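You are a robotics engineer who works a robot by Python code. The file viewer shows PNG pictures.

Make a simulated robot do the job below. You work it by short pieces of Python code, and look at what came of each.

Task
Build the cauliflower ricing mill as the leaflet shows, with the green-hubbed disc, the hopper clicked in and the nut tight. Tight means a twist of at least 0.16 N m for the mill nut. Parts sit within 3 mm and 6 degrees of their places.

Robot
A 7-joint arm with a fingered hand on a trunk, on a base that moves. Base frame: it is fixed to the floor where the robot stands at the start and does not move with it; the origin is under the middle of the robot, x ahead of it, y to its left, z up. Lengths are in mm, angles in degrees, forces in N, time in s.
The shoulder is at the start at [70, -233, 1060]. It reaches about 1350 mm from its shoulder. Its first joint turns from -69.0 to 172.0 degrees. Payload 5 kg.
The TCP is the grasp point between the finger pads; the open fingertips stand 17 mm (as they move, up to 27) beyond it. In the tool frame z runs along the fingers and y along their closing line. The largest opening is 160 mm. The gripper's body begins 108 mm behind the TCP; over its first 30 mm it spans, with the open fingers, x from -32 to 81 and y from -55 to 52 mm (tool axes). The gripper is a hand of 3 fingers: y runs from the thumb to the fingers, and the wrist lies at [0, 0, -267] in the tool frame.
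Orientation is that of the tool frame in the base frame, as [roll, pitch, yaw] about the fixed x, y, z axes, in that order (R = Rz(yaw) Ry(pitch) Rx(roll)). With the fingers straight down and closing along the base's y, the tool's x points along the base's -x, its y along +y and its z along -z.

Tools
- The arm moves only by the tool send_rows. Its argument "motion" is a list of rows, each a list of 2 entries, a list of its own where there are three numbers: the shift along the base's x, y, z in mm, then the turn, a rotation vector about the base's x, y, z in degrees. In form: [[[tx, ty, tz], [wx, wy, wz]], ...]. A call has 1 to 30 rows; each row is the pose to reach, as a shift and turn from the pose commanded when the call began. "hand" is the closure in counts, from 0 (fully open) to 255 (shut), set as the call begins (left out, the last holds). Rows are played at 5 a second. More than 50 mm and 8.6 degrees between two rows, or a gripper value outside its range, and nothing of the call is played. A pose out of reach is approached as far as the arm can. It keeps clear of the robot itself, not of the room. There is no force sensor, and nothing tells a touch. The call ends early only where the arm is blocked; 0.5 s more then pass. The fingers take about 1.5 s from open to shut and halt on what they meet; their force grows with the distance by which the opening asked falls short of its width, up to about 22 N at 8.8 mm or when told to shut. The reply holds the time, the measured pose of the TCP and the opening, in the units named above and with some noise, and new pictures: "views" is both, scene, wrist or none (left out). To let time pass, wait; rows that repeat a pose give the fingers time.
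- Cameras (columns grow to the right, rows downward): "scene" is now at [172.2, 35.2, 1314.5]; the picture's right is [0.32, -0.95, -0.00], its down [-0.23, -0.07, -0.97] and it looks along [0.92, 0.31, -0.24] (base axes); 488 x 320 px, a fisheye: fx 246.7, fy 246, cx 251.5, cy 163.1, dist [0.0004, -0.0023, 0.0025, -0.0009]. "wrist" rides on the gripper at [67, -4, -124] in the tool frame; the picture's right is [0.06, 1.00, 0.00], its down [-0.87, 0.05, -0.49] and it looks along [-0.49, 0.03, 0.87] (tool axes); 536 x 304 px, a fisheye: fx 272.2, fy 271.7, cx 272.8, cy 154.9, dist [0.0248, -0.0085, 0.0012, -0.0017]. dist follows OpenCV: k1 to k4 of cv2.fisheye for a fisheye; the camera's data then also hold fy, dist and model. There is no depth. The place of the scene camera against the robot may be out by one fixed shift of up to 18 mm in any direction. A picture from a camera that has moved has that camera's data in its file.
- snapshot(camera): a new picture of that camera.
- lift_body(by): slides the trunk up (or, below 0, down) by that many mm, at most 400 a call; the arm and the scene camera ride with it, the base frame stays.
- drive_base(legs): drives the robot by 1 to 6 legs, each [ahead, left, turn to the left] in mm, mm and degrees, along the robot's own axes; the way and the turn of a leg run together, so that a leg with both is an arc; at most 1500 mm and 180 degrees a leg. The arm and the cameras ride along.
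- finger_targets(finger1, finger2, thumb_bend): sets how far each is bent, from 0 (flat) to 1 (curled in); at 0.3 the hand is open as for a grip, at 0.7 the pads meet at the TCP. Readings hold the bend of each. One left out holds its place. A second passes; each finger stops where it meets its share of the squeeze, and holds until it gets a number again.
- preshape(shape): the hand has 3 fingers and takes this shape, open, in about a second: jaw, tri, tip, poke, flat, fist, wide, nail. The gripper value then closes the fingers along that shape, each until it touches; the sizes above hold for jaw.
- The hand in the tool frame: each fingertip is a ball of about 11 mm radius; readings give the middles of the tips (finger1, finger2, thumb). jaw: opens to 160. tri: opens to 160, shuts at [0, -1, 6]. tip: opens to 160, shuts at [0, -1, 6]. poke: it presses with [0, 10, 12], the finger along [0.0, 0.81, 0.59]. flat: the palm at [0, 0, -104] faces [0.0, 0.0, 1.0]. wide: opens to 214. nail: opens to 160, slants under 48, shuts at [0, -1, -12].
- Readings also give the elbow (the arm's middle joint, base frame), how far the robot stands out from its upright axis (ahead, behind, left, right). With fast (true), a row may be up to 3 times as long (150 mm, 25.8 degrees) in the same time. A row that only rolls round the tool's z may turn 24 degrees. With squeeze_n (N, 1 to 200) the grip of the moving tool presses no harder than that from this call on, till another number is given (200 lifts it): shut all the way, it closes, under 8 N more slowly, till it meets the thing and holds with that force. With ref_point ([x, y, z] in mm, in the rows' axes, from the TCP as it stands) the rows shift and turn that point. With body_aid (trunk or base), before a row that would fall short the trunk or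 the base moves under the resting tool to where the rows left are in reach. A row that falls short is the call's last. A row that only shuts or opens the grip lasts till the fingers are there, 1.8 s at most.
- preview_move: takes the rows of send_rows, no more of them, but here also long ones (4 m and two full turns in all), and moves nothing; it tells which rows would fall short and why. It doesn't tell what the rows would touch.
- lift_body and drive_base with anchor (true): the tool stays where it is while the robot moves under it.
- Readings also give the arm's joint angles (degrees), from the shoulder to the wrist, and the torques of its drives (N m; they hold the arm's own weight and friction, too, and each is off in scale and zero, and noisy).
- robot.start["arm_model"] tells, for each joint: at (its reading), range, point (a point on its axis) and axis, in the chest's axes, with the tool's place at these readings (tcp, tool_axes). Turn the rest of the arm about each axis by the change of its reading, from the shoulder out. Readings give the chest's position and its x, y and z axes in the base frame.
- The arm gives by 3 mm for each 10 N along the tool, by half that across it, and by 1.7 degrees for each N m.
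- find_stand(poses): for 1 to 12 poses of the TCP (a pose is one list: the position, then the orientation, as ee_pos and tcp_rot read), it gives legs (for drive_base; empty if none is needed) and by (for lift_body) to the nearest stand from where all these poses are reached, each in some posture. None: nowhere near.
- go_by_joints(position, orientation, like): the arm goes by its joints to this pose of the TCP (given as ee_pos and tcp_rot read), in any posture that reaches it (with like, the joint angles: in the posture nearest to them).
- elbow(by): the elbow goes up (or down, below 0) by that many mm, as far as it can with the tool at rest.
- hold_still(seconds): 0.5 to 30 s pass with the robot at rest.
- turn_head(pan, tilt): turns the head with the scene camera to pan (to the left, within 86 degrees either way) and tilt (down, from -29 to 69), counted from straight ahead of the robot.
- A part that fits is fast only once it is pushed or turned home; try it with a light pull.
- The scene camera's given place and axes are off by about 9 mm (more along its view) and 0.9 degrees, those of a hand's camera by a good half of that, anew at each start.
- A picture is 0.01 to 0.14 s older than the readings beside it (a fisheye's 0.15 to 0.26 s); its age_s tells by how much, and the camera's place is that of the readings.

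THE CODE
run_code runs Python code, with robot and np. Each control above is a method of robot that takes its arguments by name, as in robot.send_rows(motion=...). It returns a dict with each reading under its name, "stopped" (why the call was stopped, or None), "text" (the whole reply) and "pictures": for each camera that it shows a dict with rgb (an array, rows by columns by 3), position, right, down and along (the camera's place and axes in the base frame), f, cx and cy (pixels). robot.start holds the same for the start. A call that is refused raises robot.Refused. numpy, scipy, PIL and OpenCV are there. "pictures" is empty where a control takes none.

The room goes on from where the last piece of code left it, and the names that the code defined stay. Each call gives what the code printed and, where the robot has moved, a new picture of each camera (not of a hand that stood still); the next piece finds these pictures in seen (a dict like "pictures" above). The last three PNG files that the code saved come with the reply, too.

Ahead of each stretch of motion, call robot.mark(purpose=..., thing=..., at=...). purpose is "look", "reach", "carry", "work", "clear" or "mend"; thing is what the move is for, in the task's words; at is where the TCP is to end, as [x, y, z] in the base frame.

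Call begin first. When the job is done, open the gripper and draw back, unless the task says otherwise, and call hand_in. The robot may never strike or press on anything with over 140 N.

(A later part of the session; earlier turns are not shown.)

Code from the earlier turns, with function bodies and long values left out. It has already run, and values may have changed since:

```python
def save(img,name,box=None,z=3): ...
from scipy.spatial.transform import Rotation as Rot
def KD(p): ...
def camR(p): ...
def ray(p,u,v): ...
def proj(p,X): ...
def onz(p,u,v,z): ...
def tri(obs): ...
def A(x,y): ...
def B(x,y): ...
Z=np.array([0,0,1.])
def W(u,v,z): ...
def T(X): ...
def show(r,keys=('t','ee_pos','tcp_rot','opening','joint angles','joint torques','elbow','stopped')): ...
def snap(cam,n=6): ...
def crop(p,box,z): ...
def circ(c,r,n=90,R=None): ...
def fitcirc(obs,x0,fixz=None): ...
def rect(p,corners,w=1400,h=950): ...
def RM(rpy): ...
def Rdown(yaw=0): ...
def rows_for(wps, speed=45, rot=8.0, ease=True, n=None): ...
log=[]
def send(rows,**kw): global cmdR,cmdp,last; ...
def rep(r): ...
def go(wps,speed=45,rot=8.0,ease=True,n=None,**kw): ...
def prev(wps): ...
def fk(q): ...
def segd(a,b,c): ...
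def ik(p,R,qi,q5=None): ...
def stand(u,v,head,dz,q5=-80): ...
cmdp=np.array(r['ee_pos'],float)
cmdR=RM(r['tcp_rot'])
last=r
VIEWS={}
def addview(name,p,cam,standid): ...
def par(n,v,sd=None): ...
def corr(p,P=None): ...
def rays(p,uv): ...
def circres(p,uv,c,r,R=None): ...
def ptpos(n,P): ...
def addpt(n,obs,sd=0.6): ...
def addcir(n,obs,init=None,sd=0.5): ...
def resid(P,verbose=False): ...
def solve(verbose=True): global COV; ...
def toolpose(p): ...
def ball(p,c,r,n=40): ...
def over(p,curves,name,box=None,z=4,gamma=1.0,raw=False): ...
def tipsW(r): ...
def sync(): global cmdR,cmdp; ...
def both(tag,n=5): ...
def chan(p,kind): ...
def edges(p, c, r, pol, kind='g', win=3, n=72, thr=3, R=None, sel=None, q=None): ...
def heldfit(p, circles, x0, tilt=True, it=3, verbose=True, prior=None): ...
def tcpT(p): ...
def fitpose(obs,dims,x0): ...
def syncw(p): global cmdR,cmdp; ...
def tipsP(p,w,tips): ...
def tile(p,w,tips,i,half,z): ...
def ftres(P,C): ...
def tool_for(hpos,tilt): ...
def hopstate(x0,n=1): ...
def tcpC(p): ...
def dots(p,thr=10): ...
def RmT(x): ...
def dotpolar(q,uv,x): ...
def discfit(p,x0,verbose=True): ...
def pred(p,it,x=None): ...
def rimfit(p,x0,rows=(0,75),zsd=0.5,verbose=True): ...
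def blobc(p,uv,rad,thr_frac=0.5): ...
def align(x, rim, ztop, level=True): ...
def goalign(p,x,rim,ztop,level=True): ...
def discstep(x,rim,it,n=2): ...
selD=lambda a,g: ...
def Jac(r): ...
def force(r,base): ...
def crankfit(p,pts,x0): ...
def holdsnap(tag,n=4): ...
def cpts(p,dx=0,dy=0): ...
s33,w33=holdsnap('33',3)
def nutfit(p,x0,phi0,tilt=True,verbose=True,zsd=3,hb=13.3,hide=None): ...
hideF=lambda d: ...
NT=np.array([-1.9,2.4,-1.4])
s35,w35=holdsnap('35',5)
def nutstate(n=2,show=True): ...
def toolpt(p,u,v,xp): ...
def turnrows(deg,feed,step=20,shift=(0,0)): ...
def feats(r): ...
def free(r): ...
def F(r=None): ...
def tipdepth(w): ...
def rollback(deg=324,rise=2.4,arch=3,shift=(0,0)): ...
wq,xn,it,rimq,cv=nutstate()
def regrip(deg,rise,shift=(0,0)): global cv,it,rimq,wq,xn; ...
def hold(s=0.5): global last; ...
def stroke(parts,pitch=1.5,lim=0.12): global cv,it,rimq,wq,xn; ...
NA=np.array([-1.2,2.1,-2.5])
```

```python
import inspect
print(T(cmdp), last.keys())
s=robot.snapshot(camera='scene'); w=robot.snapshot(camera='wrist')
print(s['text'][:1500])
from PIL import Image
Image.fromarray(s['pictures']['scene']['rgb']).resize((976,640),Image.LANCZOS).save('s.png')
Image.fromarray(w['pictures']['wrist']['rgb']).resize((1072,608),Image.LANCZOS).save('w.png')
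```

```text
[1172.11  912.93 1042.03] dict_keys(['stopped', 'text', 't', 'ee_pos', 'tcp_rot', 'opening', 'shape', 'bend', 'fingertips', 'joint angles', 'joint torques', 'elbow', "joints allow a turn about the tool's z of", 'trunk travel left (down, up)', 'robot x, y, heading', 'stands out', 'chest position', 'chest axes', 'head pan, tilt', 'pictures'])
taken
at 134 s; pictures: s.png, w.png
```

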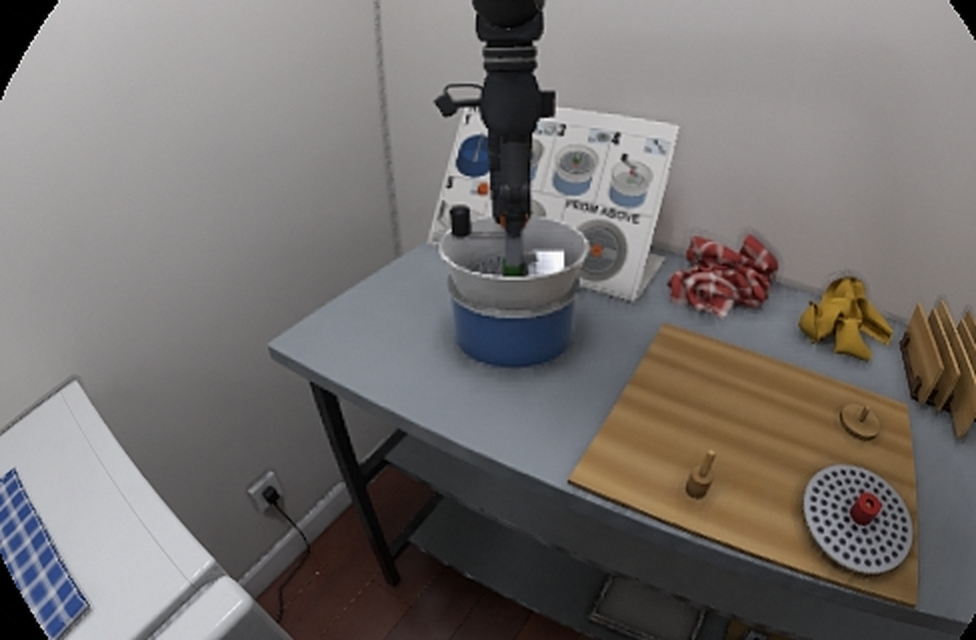

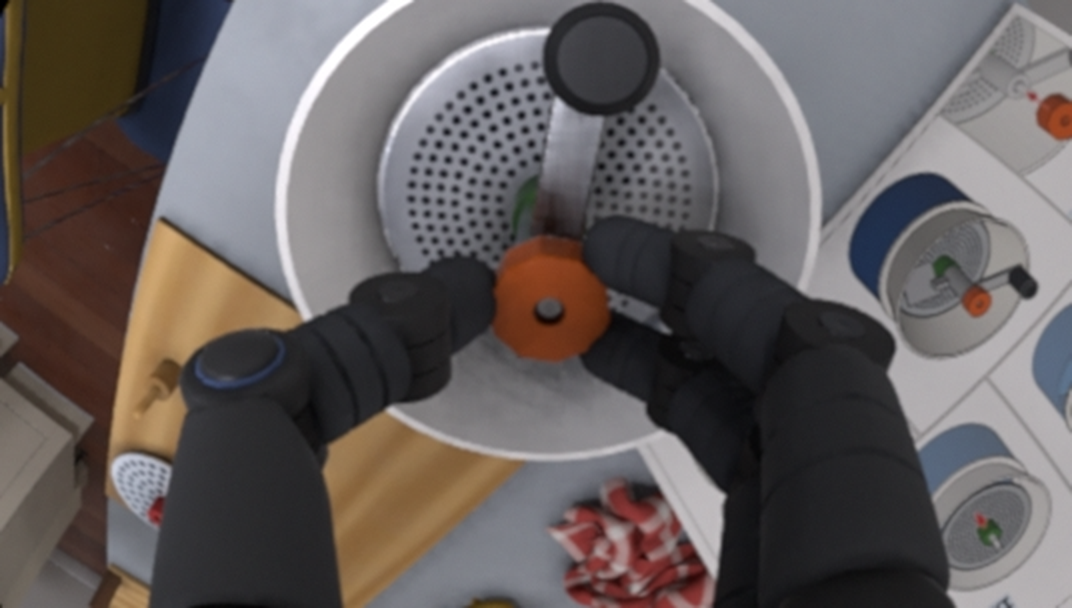

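```python
for r in log[-14:]:
    print(round(r['t'],1), T(np.array(r['ee_pos'])), 'q7',r['joint angles'][6], 'open',r['opening'], r['bend'], F(r))
print(last['fingertips'])
wq,xn,it,rimq,cv=nutstate()
print(NT,NA)
```

```text
110.0 [1173.76  910.27 1042.3 ] q7 56.0 open 23.1 [0.65, 0.63, 0.64] [-3.59 -2.78  2.96  0.03]
111.4 [1170.8   914.72 1042.2 ] q7 156.1 open 23.1 [0.66, 0.64, 0.64] [-0.25  3.28  2.03  0.  ]
115.8 [1171.38  914.45 1043.  ] q7 -138.9 open 38.0 [0.6, 0.6, 0.6] [-0.06  0.59  1.3   0.01]
116.9 [1171.12  914.54 1043.  ] q7 -138.7 open 24.1 [0.65, 0.64, 0.64] [-0.03  0.34  1.13 -0.03]
118.5 [1177.07  915.11 1041.9 ] q7 -46.4 open 23.8 [0.65, 0.64, 0.64] [-2.33  3.2  -1.14 -0.01]
120.1 [1174.9   912.49 1041.7 ] q7 58.2 open 24.0 [0.65, 0.64, 0.64] [0.63 2.86 3.06 0.09]
121.5 [1171.07  914.18 1041.1 ] q7 155.5 open 24.7 [0.65, 0.64, 0.64] [ 1.29 -1.87  0.92 -0.16]
122.0 [1171.07  914.18 1041.1 ] q7 155.4 open 24.7 [0.65, 0.64, 0.64] [ 0.75 -1.75 -0.17 -0.06]
122.6 [1171.07  914.18 1041.1 ] q7 155.3 open 24.7 [0.65, 0.64, 0.64] [ 0.87 -1.67  0.38 -0.05]
127.0 [1170.89  914.77 1042.3 ] q7 -141.8 open 38.8 [0.61, 0.6, 0.6] [0.1  0.63 1.58 0.02]
128.1 [1170.94  914.68 1042.2 ] q7 -141.7 open 24.7 [0.64, 0.63, 0.64] [-0.51  0.42  1.44 -0.03]
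129.7 [1177.84  915.82 1040.5 ] q7 -48.9 open 24.6 [0.65, 0.64, 0.64] [ 1.23  2.6  -1.43 -0.01]
131.4 [1175.43  912.31 1040.6 ] q7 55.5 open 24.0 [0.65, 0.64, 0.64] [ 3.46 -0.57  2.18 -0.04]
133.6 [1171.01  913.38 1040.2 ] q7 157.3 open 24.6 [0.65, 0.64, 0.64] [ 1.78 -1.65  3.02  0.02]
[[14.7, 20.7, 6.3], [-15.0, 21.2, 6.2], [-0.2, -22.5, 4.6]]
   nut-rim [-0.25  0.19 37.74] fixed [ 0.58 -1.06 36.71] in tool [-0.43  2.36 -2.45] tilt [-0.48 -0.31] phi-rel 10.9 tcp-rim [-2.46 -0.76 35.29] cmd [1172.11  912.93 1042.03]
[-1.9  2.4 -1.4] [-1.2  2.1 -2.5]
at 134 s; pictures: none, as the robot has not moved
```

```python
print(last["joints allow a turn about the tool's z of"])
def rollback2(deg,rise,arch=9,shift=(0,0)):
    n=int(np.ceil(deg/20.3)); c=cmdR.apply(NA); rows=[[[0,0,1.5],[0,0,0]],[[0,0,rise+arch*0.7],[0,0,0]]]
    for i in range(1,n+1):
        t=i/n; Rz=Rot.from_rotvec([0,0,deg*t],degrees=True)
        d=c-Rz.apply(c)+Z*(rise+arch)+W(shift[0],shift[1],0)*t; rows.append([list(map(float,d)),[0,0,float(deg*t)]])
    rows.append([list(map(float,d-Z*arch)),rows[-1][1]])
    return rows
rows=rollback2(330,1.3,9,shift=(0,0.5))
pv=robot.preview_move(motion=rows); print(pv['text'][:600])
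robot.mark(purpose='work',thing='mill nut',at=[float(x) for x in cmdp+np.array(rows[-1][0])])
r=send(rows,hand=209)
wq,xn,it,rimq,cv=nutstate()
s=snap('scene',2)
save(wq['rgb'],'w.png',(0,0,536,304),2); save(s['rgb'],'s.png',(190,70,330,190),6)
```

```text
[20.0, -360.0]
every row is in reach
fingertips at the last pose, as now bent (base frame): [[1480.0, 316.0, 1035.0], [1469.0, 288.0, 1036.0], [1434.0, 319.0, 1037.0]]
Traceback (most recent call last):
  File "code87", line 12, in <module>
    r=send(rows,hand=209)
  File "code10", line 27, in send
    r=robot.send_rows(motion=rows,**kw)
Refused: row 3 steps farther than a row can; nothing moved
at 134 s; pictures: scene, wrist
```

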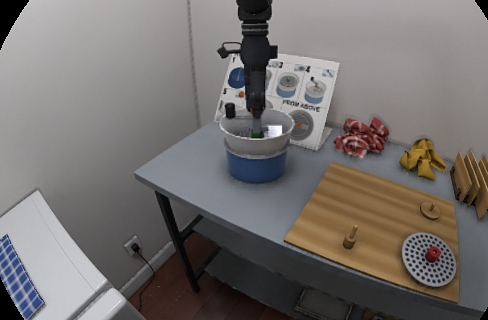

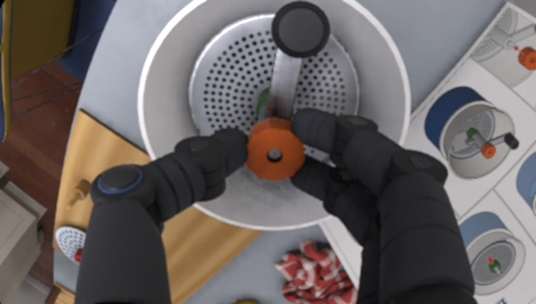

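```python
def rollback2(deg,rise,arch=9,shift=(0,0)):
    n=int(np.ceil(deg/20.3)); c=cmdR.apply(NA); rows=[[[0,0,1.5],[0,0,0]],[[0,0,rise+arch],[0,0,0]]]
    for i in range(1,n+1):
        t=i/n; Rz=Rot.from_rotvec([0,0,deg*t],degrees=True)
        d=c-Rz.apply(c)+Z*(rise+arch)+W(shift[0],shift[1],0)*t; rows.append([list(map(float,d)),[0,0,float(deg*t)]])
    rows.append([list(map(float,d-Z*arch)),rows[-1][1]])
    return rows
rows=rollback2(330,1.3,9,shift=(0,0.5))
robot.mark(purpose='work',thing='mill nut',at=[float(x) for x in cmdp+np.array(rows[-1][0])])
r=send(rows,hand=209)
wq,xn,it,rimq,cv=nutstate()
s=snap('scene',2)
save(wq['rgb'],'w.png',(0,0,536,304),2); save(s['rgb'],'s.png',(190,70,330,190),6)
```

```text
t 138.1 T [1172.03  916.77 1041.5 ] err [-0.32  2.13 -1.83] rot [-179.8, 1.0, 66.5] rerr [-0.02  0.29 -0.1 ] open 38.4 stopped None
   q [154.6, -10.8, -145.6, 93.7, -13.0, 59.4, -143.4] tau [36.21, 18.16, 2.28, -17.47, -0.16, -0.2, -0.06] tips [[15.0, 28.5, 6.0], [-15.4, 30.2, 6.2], [-1.0, -31.0, 5.7]]
   nut-rim [-0.06  0.13 37.97] fixed [-0.5   0.76 37.41] in tool [-2.55  2.81 -1.96] tilt [ 0.91 -0.55] phi-rel 4.8 tcp-rim [-3.    2.52 36.  ] cmd [1172.35  914.64 1043.33]
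at 138 s; pictures: scene, wrist, w.png, s.png
```

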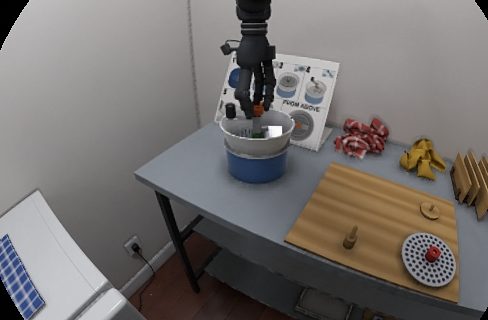

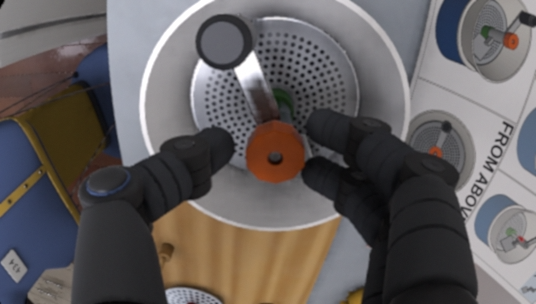

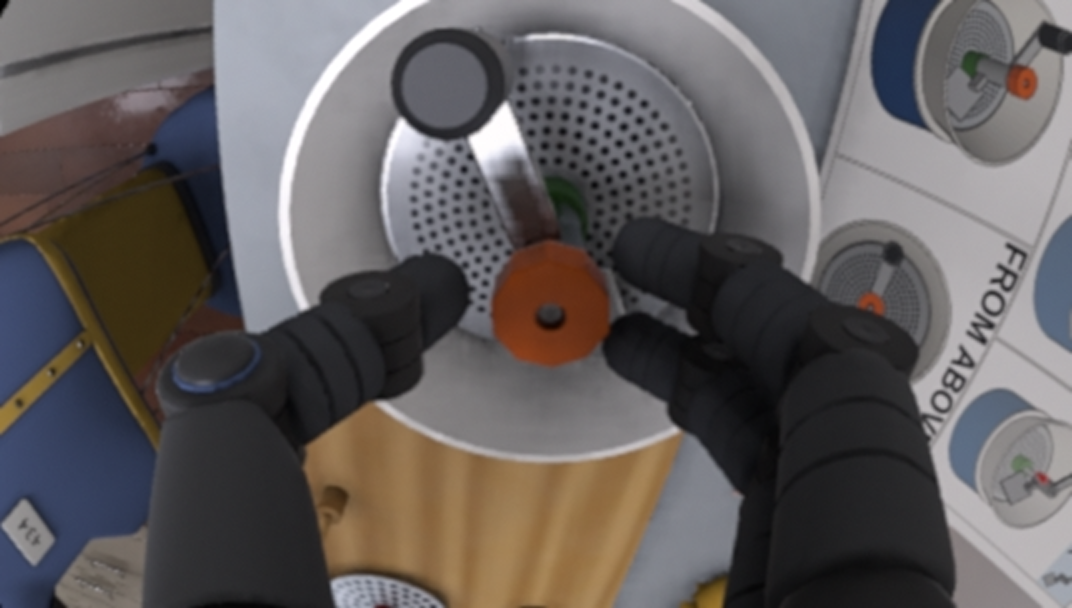

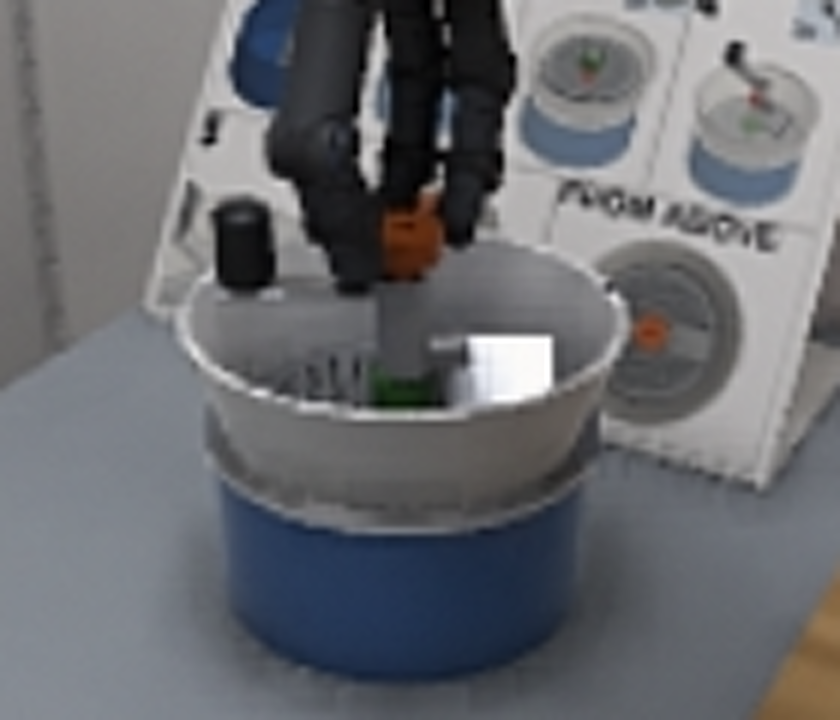

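```python
robot.mark(purpose='work',thing='mill nut',at=[float(x) for x in cmdp])
r=send([[[0,0,0],[0,0,0]]],hand=255); print(F())
tot=stroke([100,80,80,72],lim=0.12)
s=snap('scene',2)
save(wq['rgb'],'w.png',(0,0,536,304),2); save(s['rgb'],'s.png',(190,70,330,190),6)
```

```text
t 139.9 T [1170.92  917.45 1041.2 ] err [-1.43  2.81 -2.13] rot [-179.8, 1.0, 66.5] rerr [-0.02  0.29 -0.1 ] open 24.2 stopped None
   q [154.6, -10.9, -145.6, 93.8, -13.0, 59.3, -143.4] tau [36.64, 20.36, 0.38, -17.86, -0.79, -0.13, -0.08] tips [[15.0, 20.0, 4.9], [-14.8, 24.8, 5.8], [-0.3, -21.9, 4.3]]
[-1.58  2.97 -0.97  0.01]
t 141.4 T [1177.62  916.94 1039.9 ] err [ 1.87  1.13 -2.47] rot [-179.6, 1.1, -33.7] rerr [ 0.5   0.04 -0.31] open 23.9 stopped None
   q [139.6, 0.7, -120.5, 89.4, -60.1, 50.5, -68.7] tau [42.72, 7.86, 14.19, -12.1, 0.16, 2.68, -0.27] tips [[15.3, 19.1, 4.6], [-14.8, 24.8, 5.8], [-0.3, -21.9, 4.3]]
  turned 100 F [10.7   2.15 -2.86 -0.17]
   nut-rim [ 0.51 -0.06 37.57] fixed [ 0.8   0.23 36.15] in tool [-2.18  2.71 -2.82] tilt [0.8  3.14] phi-rel 5.4 tcp-rim [ 2.98  2.36 34.74] cmd [1175.75  915.81 1042.37]
t 142.6 T [1174.17  911.47 1040.2 ] err [-2.81 -1.56 -1.04] rot [179.7, 1.1, -113.3] rerr [0.09 0.22 0.1 ] open 23.2 stopped None
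   q [131.6, 4.3, -108.1, 88.1, -76.0, 41.9, 4.7] tau [44.19, 5.95, 15.08, -16.13, 2.86, -1.81, 0.07] tips [[14.2, 17.8, 5.8], [-15.2, 28.2, 5.3], [0.0, -19.2, 3.5]]
  turned 180 F [ -4.2  -10.84   0.84   0.17]
   nut-rim [17.69 -7.14 26.92] fixed [-1.27 -3.11 26.92] in tool [  3.07 -16.34  -1.54] tilt [-0. -0.] phi-rel -14.8 tcp-rim [ 1.21 -4.86 25.48] cmd [1176.98  913.03 1041.24]
at 143 s; pictures: scene, wrist, w.png, s.png
```

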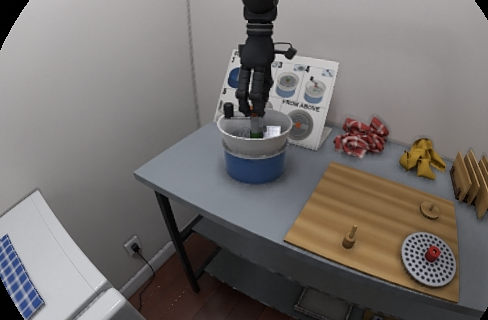

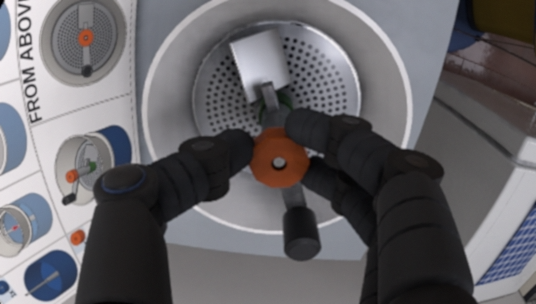

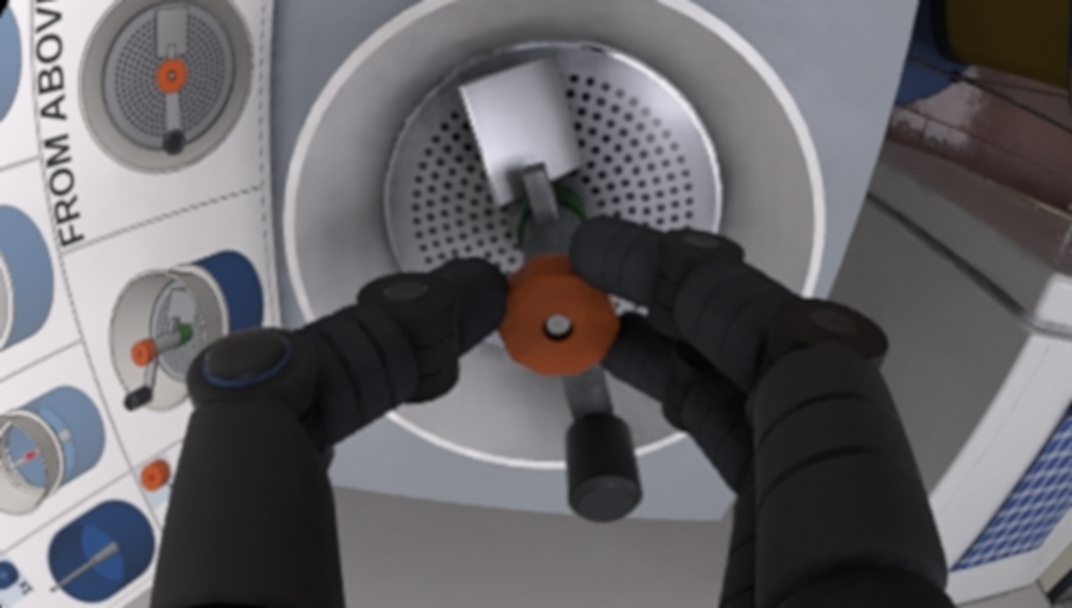

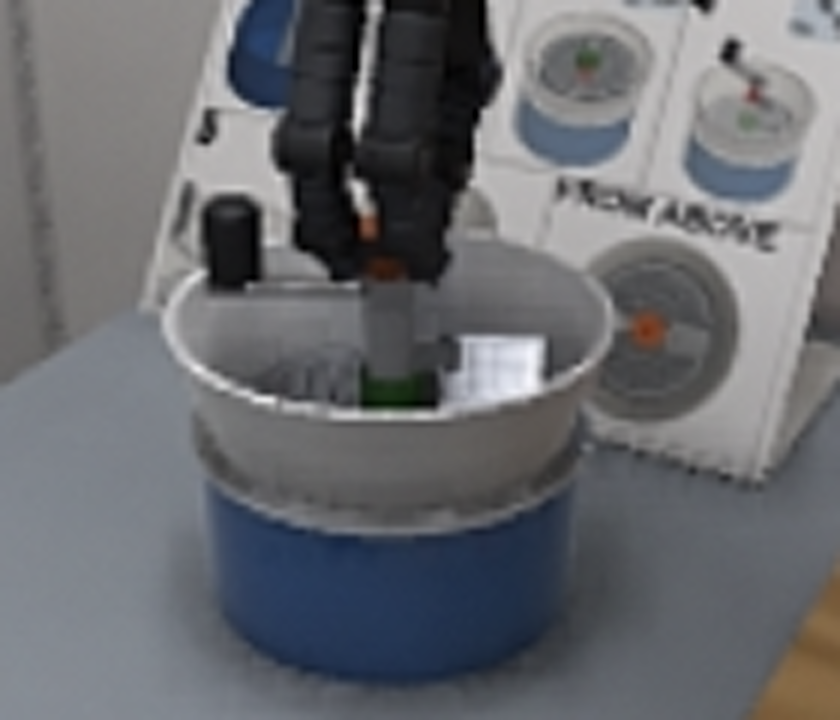

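```python
s_prev=s
hold(0.5); print(F(), last['joint angles'], T(np.array(last['ee_pos'])), last['fingertips'])
print([ (r['chest position'], r['robot x, y, heading']) for r in log[-5:]])
s=snap('scene',4); 
wq,xn,it,rimq,cv=nutstate(4); print(rimq)
save(wq['rgb'],'w.png',(0,0,536,304),2); save(s['rgb'],'s.png',(190,70,330,190),6)
print(s['position'],s_prev['position'],s['along'],s_prev['along'])
```

```text
[ -5.45 -11.57   2.03   0.21] [131.5, 4.3, -108.2, 88.0, -76.0, 42.0, 4.6] [1174.08  911.2  1039.8 ] [[14.2, 17.8, 5.8], [-15.2, 28.2, 5.3], [0.0, -19.2, 3.5]]
[([728.3, 291.4, 1060.3], [728.7, 292.9, -11.1]), ([728.2, 291.8, 1060.2], [728.7, 293.0, -11.1]), ([729.7, 290.2, 1059.8], [728.8, 292.9, -11.2]), ([727.4, 290.4, 1059.2], [728.6, 292.9, -11.1]), ([727.3, 290.3, 1059.2], [728.7, 292.9, -11.1])]
   nut-rim [ 24.52 -10.92  26.35] fixed [-1.27 -3.18 26.35] in tool [  7.14 -22.96  -1.68] tilt [-0. -0.] phi-rel -15.4 tcp-rim [ 1.21 -4.93 24.91] cmd [1176.98  913.03 1041.24]
[1174.17  915.86 1016.35]
[ 890.7  287.2 1269.7] [ 890.8  287.3 1269.7] [ 0.81  0.06 -0.58] [ 0.81  0.06 -0.58]
at 143 s; pictures: scene, wrist, w.png, s.png
```

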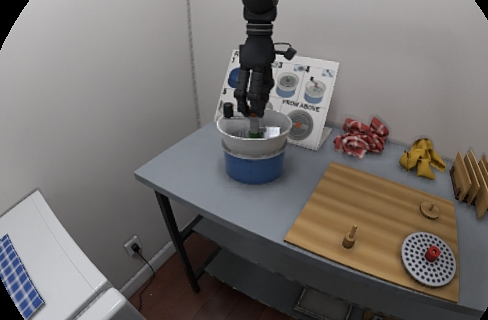

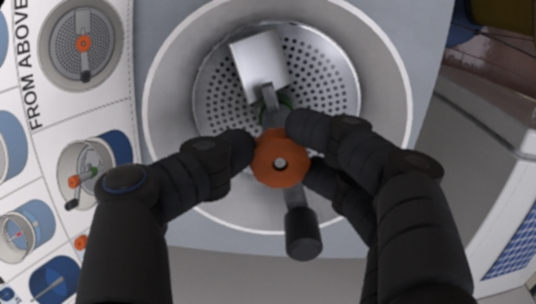

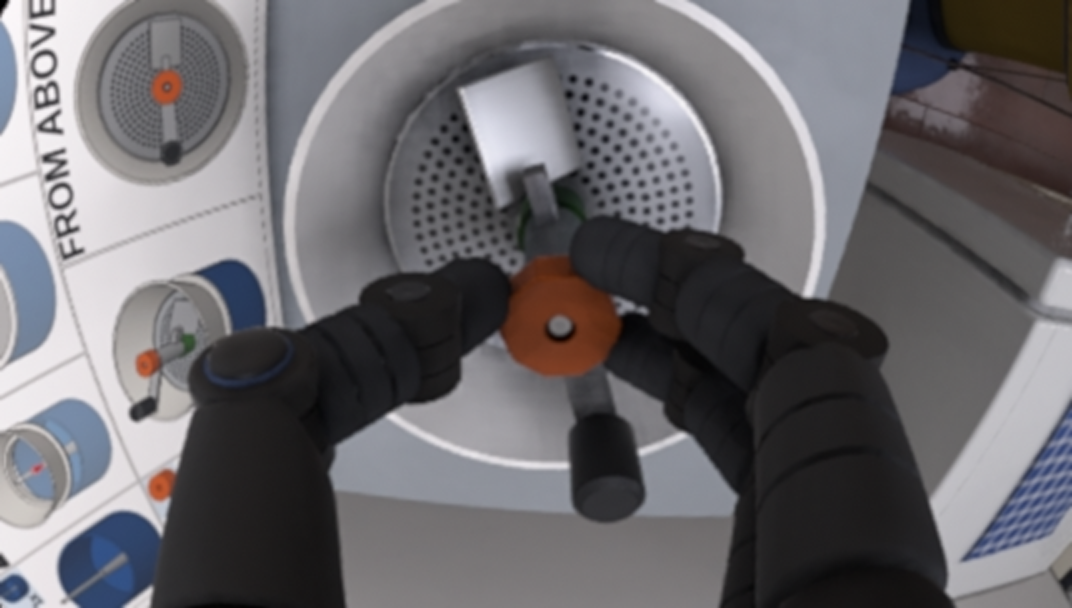

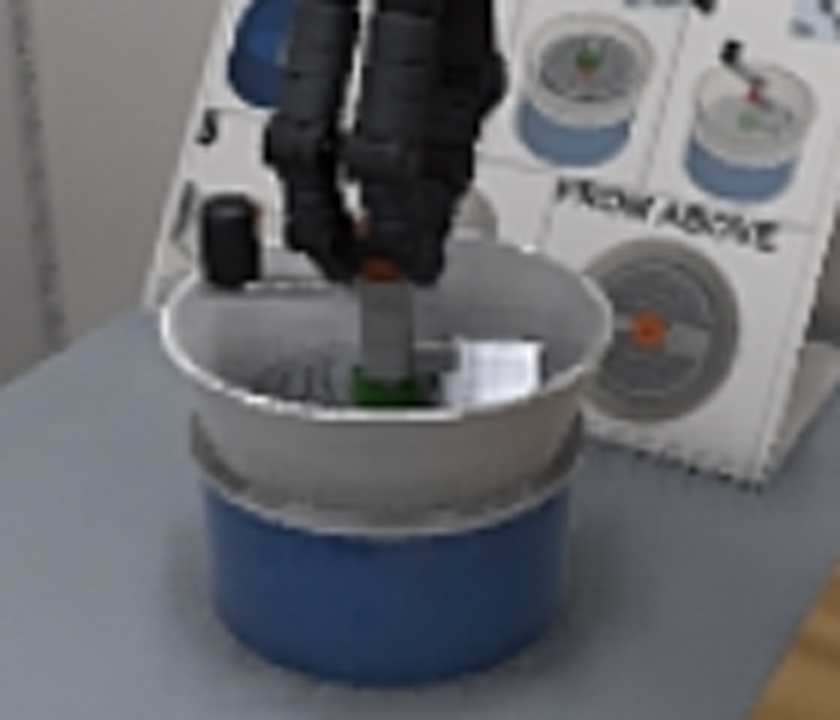

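```python
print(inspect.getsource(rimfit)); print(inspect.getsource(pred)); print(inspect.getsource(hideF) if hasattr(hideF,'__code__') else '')
w=wq; a,Rt=toolpose(w); print(T(a))
best=None
for du in (-6,-3,0,3):
  for dv in (-3,0,3,6):
    try:
        rim=rimfit(w,[T(a)[0]+du,T(a)[1]+dv,1005.5],(0,110),3,False); print(du,dv,rim)
    except Exception as e: print(du,dv,'x')
```

```text
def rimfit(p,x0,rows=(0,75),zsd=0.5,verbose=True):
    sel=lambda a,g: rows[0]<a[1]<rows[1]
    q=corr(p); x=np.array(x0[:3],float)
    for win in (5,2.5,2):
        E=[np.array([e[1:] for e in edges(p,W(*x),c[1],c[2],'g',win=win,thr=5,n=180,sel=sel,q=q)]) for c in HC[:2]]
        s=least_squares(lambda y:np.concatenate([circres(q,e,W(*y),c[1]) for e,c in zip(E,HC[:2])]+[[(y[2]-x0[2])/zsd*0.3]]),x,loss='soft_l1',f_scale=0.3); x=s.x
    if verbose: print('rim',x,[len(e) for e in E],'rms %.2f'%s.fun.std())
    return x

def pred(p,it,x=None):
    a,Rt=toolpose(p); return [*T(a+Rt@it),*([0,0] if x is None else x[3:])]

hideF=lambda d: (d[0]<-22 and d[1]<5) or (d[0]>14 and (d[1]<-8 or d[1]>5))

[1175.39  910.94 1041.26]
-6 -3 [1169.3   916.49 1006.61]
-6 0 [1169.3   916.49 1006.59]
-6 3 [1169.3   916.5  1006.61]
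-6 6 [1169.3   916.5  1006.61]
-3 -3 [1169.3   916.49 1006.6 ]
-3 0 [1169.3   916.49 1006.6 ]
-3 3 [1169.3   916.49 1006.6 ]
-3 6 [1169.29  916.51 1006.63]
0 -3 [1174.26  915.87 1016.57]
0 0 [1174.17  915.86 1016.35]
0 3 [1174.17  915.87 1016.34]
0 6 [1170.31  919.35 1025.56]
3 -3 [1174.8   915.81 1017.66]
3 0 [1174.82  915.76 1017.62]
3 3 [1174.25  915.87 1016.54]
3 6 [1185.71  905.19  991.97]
at 143 s; pictures: none, as the robot has not moved
```

```python
def nutstate(n=2,show=True,w=None):
    if w is None: w=snap('wrist',n)
    w.update(cam='w',stand=2,name='q'); a,Rt=toolpose(w)
    an=np.degrees(np.arctan2(*(T(Rt[:,0])[[1,0]])))
    im=w['rgb'].astype(float); m=(im[...,0]-im[...,2]>60)&(im[...,0]>1.6*im[...,1]); m[:110]=0; m[200:]=0; m[:,:235]=0; m[:,320:]=0
    yy,xx=np.nonzero(m); du=((xx.min()+xx.max())/2-275.5)*0.56; dv=(yy.max()-182)*0.6
    g=np.array([-2.5-dv,2.8+du,-2.0])
    c=T(a+Rt@g)
    rim=rimfit(w,[c[0],c[1],1005.5],(0,110),3,False)
    best=None
    for ph in (3,15,-9):
        x,it,cv=nutfit(w,pred(w,g),an+ph,verbose=False,hide=hideF)
        if show: print('   nut-rim',x[:3]-rim,'in tool',it,'tilt',x[3:5],'phi-rel %.1f'%((x[5]-an+18)%36-18),'rim',rim)
        if best is None: best=(x,it,cv)
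    return w,best[0],best[1],rim,best[2]
wq,xn,it,rimq,cv=nutstate(w=wq)
over(wq,cv,'w.png',(225,110,335,200),9)
import cv2
def greyf(p): return cv2.cvtColor(p['rgb'],cv2.COLOR_RGB2GRAY).astype(np.float32)
print([k for k in VIEWS][-10:])
```

```text
nut-rim [ 0.12 -0.38 37.2 ] in tool [-5.53  5.71 -2.42] tilt [1.95 1.75] phi-rel -10.4 rim [1169.3   916.49 1006.61]
   nut-rim [ 0.14 -0.32 37.05] in tool [-5.58  5.68 -2.28] tilt [2.15 1.59] phi-rel -11.7 rim [1169.3   916.49 1006.61]
   nut-rim [ 0.13 -0.3  37.02] in tool [-5.6   5.69 -2.24] tilt [2.23 1.35] phi-rel -11.9 rim [1169.3   916.49 1006.61]
['w20', 'w21', 'w30', 's29', 'w17', 'w18', 'w19', 'w24', 'w25', 'w29']
at 143 s; pictures: w.png
```

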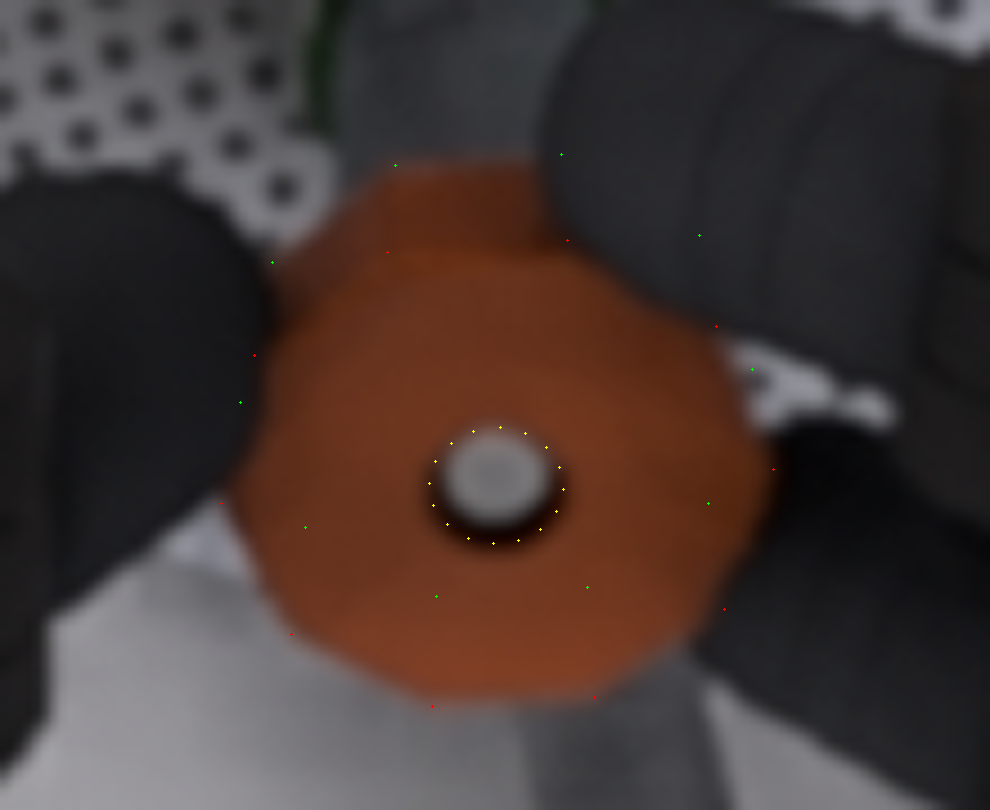

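```python
def shiftof(A,B,box):
    a=greyf(A)[box[1]:box[3],box[0]:box[2]]; b=greyf(B)[box[1]:box[3],box[0]:box[2]]
    M=np.eye(2,3,dtype=np.float32)
    try: cc,M=cv2.findTransformECC(a,b,M,cv2.MOTION_TRANSLATION,(3,200,1e-6),None,3)
    except Exception as e: return None
    return M[:,2].round(2)
boxes={'foot':(220,158,296,190),'rimL':(212,118,236,146),'rimR':(280,128,298,150),'corner':(125,160,165,195),'leaf':(300,60,345,150),'board':(275,225,310,255),'cloth':(330,115,395,162),'peg':(338,220,365,255)}
for k in ('s35','s33','s9'):
    print(k,{n:shiftof(globals()[k],s,b) for n,b in boxes.items()})
A=cv2.resize(s33['rgb'][90:195,200:315],None,fx=5,fy=5,interpolation=cv2.INTER_CUBIC); B=cv2.resize(s['rgb'][90:195,200:315],None,fx=5,fy=5,interpolation=cv2.INTER_CUBIC)
Image.fromarray(np.hstack([A,B])).save('c.png')
```

```text
s35 {'foot': array([-1.9 ,  0.76], dtype=float32), 'rimL': array([-2.53,  1.2 ], dtype=float32), 'rimR': array([-1.9 , -0.03], dtype=float32), 'corner': array([-0.16,  0.08], dtype=float32), 'leaf': array([-0.44, -0.06], dtype=float32), 'board': array([-0.39, -0.23], dtype=float32), 'cloth': array([-0.39, -0.08], dtype=float32), 'peg': array([-0.57, -0.37], dtype=float32)}
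s33 {'foot': array([-0.81,  1.12], dtype=float32), 'rimL': array([-2.63,  1.05], dtype=float32), 'rimR': array([-1.03,  0.32], dtype=float32), 'corner': array([-0.04, -0.07], dtype=float32), 'leaf': array([25.05,  3.48], dtype=float32), 'board': array([-0.23, -0.15], dtype=float32), 'cloth': array([ 0.51, -0.22], dtype=float32), 'peg': array([-0.06,  0.19], dtype=float32)}
s9 {'foot': array([-2.55,  1.11], dtype=float32), 'rimL': None, 'rimR': None, 'corner': array([-0.12,  0.08], dtype=float32), 'leaf': array([-0.45,  0.02], dtype=float32), 'board': array([-1.17, -0.  ], dtype=float32), 'cloth': array([-0.35, -0.08], dtype=float32), 'peg': array([-2.69,  0.61], dtype=float32)}
at 143 s; pictures: c.png
```

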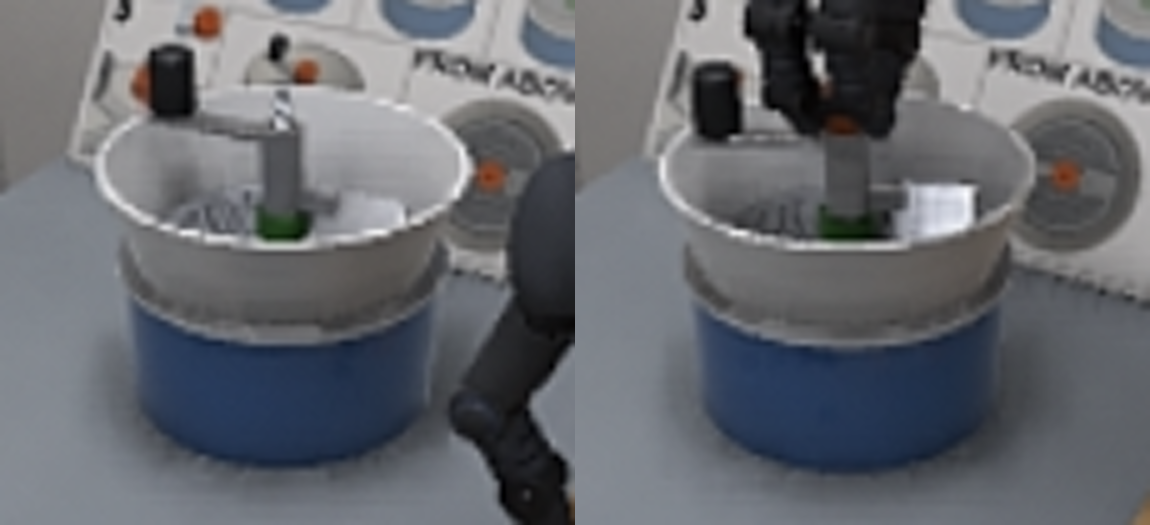

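```python
NA=np.array([-0.2,2.3,-2.2])
def rollback3(deg,first,endT,arch=9):
    n=int(np.ceil(deg/20.3)); c=cmdR.apply(NA); f=W(first[0],first[1],0); dz=endT[2]-T(cmdp)[2]
    Rz=Rot.from_rotvec([0,0,deg],degrees=True); res=W(*endT)-cmdp-(f+c-Rz.apply(c)); res[2]=0
    rows=[[list(map(float,f*0.6+Z*1.0)),[0,0,0]],[list(map(float,f+Z*(dz+arch))),[0,0,0]]]
    for i in range(1,n+1):
        t=i/n; Rz=Rot.from_rotvec([0,0,deg*t],degrees=True)
        d=f+c-Rz.apply(c)+Z*(dz+arch)+res*t; rows.append([list(map(float,d)),[0,0,float(deg*t)]])
    rows.append([list(map(float,d-Z*arch)),rows[-1][1]])
    print('res',T(res))
    return rows
rows=rollback3(166.5,(-4.45,3.5),(1167.0,914.8,1042.5))
robot.mark(purpose='work',thing='mill nut',at=[float(x) for x in cmdp+np.array(rows[-1][0])])
r=send(rows,hand=209)
wq,xn,it,rimq,cv=nutstate(3)
s=snap('scene',3)
print({n:shiftof(s35,s,b) for n,b in boxes.items()})
save(wq['rgb'],'w.png',(0,0,536,304),2); save(s['rgb'],'s.png',(190,70,330,190),6)
```

```text
res [-1.01 -2.38  0.  ]
t 146.0 T [1165.76  915.49 1041.6 ] err [-1.24  0.69 -0.9 ] rot [-179.8, 1.1, 53.1] rerr [-0.05  0.3  -0.  ] open 38.7 stopped None
   q [149.8, -5.7, -135.5, 93.0, -33.6, 57.4, -141.0] tau [37.09, 16.45, 5.35, -16.8, -0.15, -0.41, -0.06] tips [[15.6, 29.8, 5.8], [-15.4, 30.0, 7.0], [-0.1, -30.8, 5.0]]
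   nut-rim [-0.17  0.48 37.45] in tool [ 1.44 -0.17 -1.48] tilt [-0.5 -0.4] phi-rel 1.6 rim [1166.27  916.12 1006.23]
   nut-rim [-0.17  0.53 37.53] in tool [ 1.49 -0.18 -1.55] tilt [-0.49 -0.42] phi-rel 2.0 rim [1166.27  916.12 1006.23]
   nut-rim [-0.15  0.53 37.56] in tool [ 1.49 -0.17 -1.58] tilt [-0.46 -0.38] phi-rel 1.7 rim [1166.27  916.12 1006.23]
{'foot': array([-1.83,  1.45], dtype=float32), 'rimL': array([-2.3 ,  1.55], dtype=float32), 'rimR': array([-1.5 ,  0.11], dtype=float32), 'corner': array([-0.05,  0.19], dtype=float32), 'leaf': array([-0.1 ,  0.11], dtype=float32), 'board': array([-0.22,  0.18], dtype=float32), 'cloth': array([-0.07,  0.08], dtype=float32), 'peg': array([-0.1 ,  0.18], dtype=float32)}
at 146 s; pictures: scene, wrist, w.png, s.png
```

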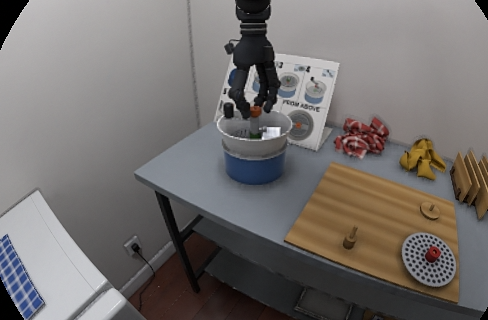

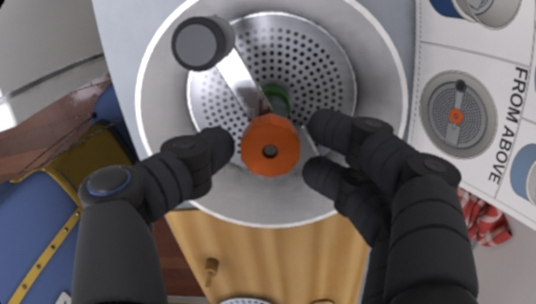

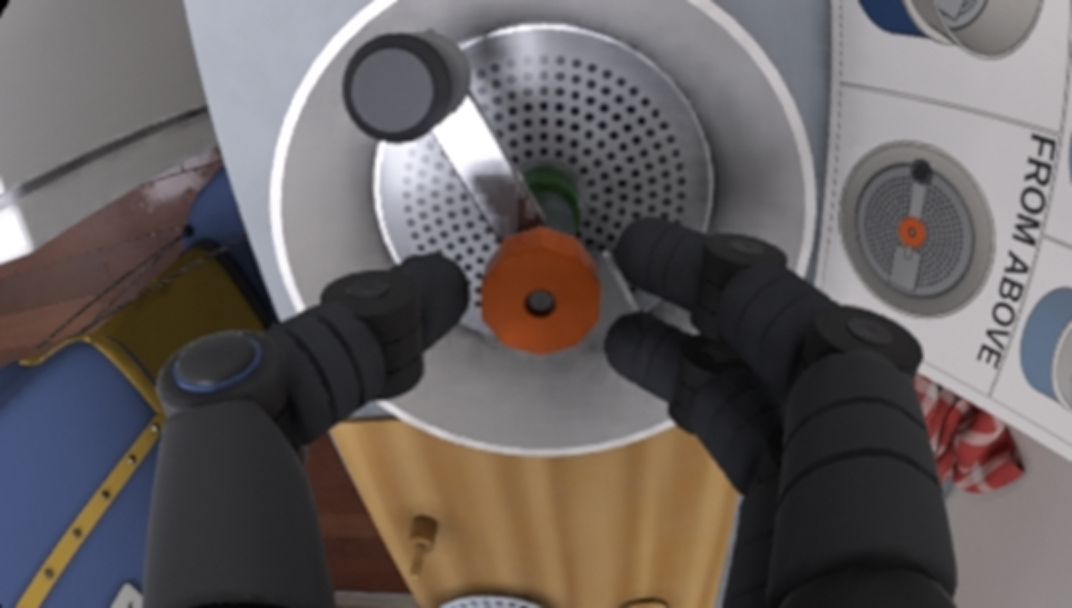

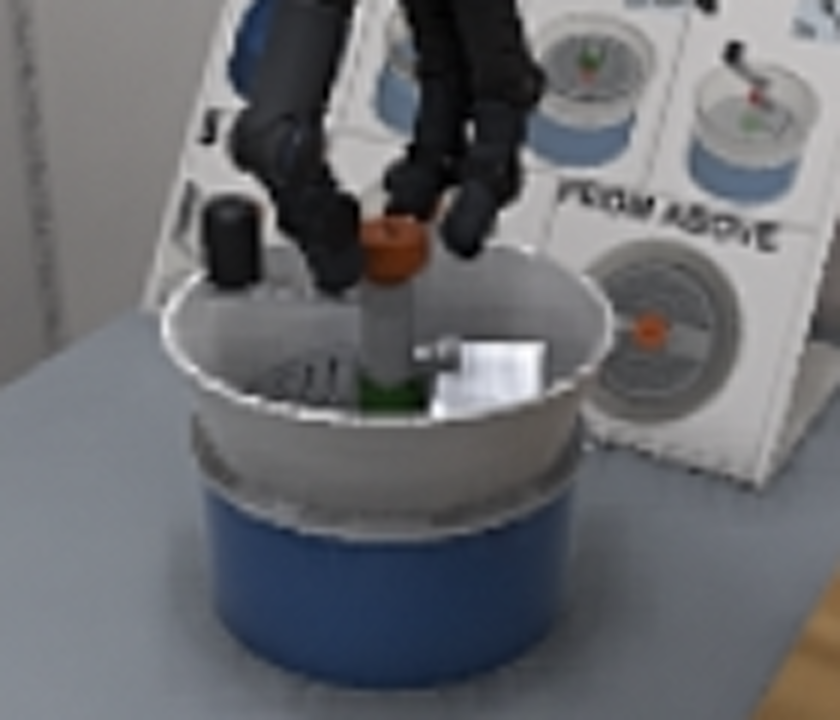

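```python
def circum(r=None):
    t=np.array((r or last)['fingertips'])[:,:2]; A=2*np.array([t[1]-t[0],t[2]-t[0]]); b=np.array([t[1]@t[1]-t[0]@t[0],t[2]@t[2]-t[0]@t[0]]); return np.linalg.solve(A,b)
robot.mark(purpose='work',thing='mill nut',at=[float(x) for x in cmdp])
d=cmdR.apply([1.65,-2.4,0]); d[2]=-0.3
r=send([[list(map(float,d)),[0,0,0]]])
r=send([[[0,0,0],[0,0,0]]],hand=255); print(F(),circum())
wq,xn,it,rimq,cv=nutstate(2)
```

```text
t 146.6 T [1162.93  918.78 1039.5 ] err [-2.03  1.91 -2.7 ] rot [-179.9, 1.1, 53.0] rerr [-0.07  0.2  -0.1 ] open 38.7 stopped None
   q [149.8, -5.8, -135.2, 93.0, -33.6, 57.3, -140.6] tau [36.61, 15.63, 4.98, -16.87, -0.09, -0.34, -0.11] tips [[15.6, 29.8, 5.8], [-15.4, 30.0, 7.0], [-0.1, -30.8, 5.0]]
t 148.1 T [1163.38  918.78 1039.  ] err [-1.58  1.9  -3.2 ] rot [-179.9, 1.0, 52.7] rerr [ 0.03  0.18 -0.4 ] open 23.7 stopped None
   q [149.8, -5.8, -135.2, 93.1, -33.7, 57.2, -140.5] tau [37.91, 15.75, 5.73, -16.41, 0.0, 0.06, -0.17] tips [[15.2, 21.9, 6.2], [-14.5, 25.4, 7.5], [-0.1, -22.8, 4.6]]
[ 1.05  0.88  0.01 -0.08] [-2.1   2.85]
   nut-rim [-0.12  0.38 37.55] in tool [-0.8   3.44 -2.99] tilt [-0.58 -0.61] phi-rel 2.7 rim [1167.21  916.08 1006.63]
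   nut-rim [-0.12  0.45 37.65] in tool [-0.74  3.43 -3.1 ] tilt [-0.49 -0.99] phi-rel 3.0 rim [1167.21  916.08 1006.63]
   nut-rim [-0.12  0.4  37.57] in tool [-0.78  3.44 -3.01] tilt [-0.55 -0.67] phi-rel 3.0 rim [1167.21  916.08 1006.63]
at 148 s; pictures: scene, wrist
```

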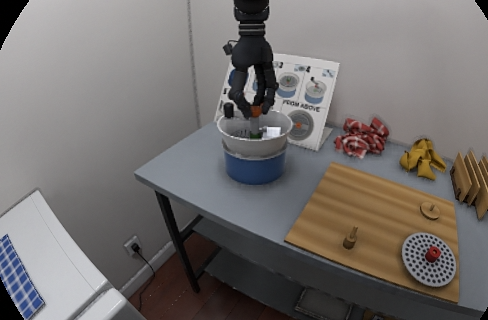

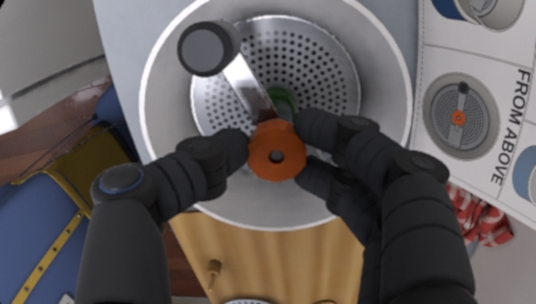

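```python
NA=np.array([-0.8,3.2,-3.0])
def stroke2(parts,pitch=1.5,lim=0.14,flim=7):
    global wq,xn,it,rimq,cv
    f=F(); tot=0
    for k,dg in enumerate(parts):
        dg=min(dg,162-last['joint angles'][6])
        if dg<8: break
        feed=pitch*dg/360+np.clip((0.5-f[2])/3.3*0.5,-0.6,0.6)
        rows=turnrows(dg,feed,shift=(np.clip(f[0]*0.11,-.9,.9),np.clip(f[1]*0.11,-.9,.9)))
        r=send(rows); f=F(); tot+=dg
        print('  turned',tot,'F',f,'circ',circum())
        if f[3]>lim or np.hypot(f[0],f[1])>flim: break
    return tot
tot=stroke2([60,60,60,60,50,45])
wq,xn,it,rimq,cv=nutstate(3)
s=snap('scene',2)
save(wq['rgb'],'w.png',(0,0,536,304),2); save(s['rgb'],'s.png',(190,70,330,190),6)
```

```text
t 149.2 T [1169.58  917.91 1040.3 ] err [ 1.86 -0.99 -1.58] rot [179.9, 0.8, -6.9] rerr [ 0.05 -0.19  0.  ] open 21.6 stopped None
   q [141.8, -0.7, -123.1, 90.3, -56.0, 52.1, -93.0] tau [42.18, 7.54, 15.84, -14.91, 2.24, 1.39, 0.18] tips [[14.6, 14.9, 3.9], [-15.5, 29.8, 6.6], [-0.3, -17.9, 3.1]]
  turned 60 F [ 8.65 -7.43 -1.46  0.27] circ [-8.69  5.7 ]
   nut-rim [ 1.17  0.79 38.52] in tool [-5.33  6.15 -3.92] tilt [-2.8   2.37] phi-rel 9.9 rim [1166.25  908.94 1005.49]
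   nut-rim [ 0.31  0.38 37.05] in tool [-6.27  6.27 -2.44] tilt [-0.88  2.69] phi-rel -16.8 rim [1166.25  908.94 1005.49]
   nut-rim [ 0.35  0.42 37.11] in tool [-6.22  6.24 -2.5 ] tilt [-1.27  2.69] phi-rel -16.4 rim [1166.25  908.94 1005.49]
at 149 s; pictures: scene, wrist, w.png, s.png
```

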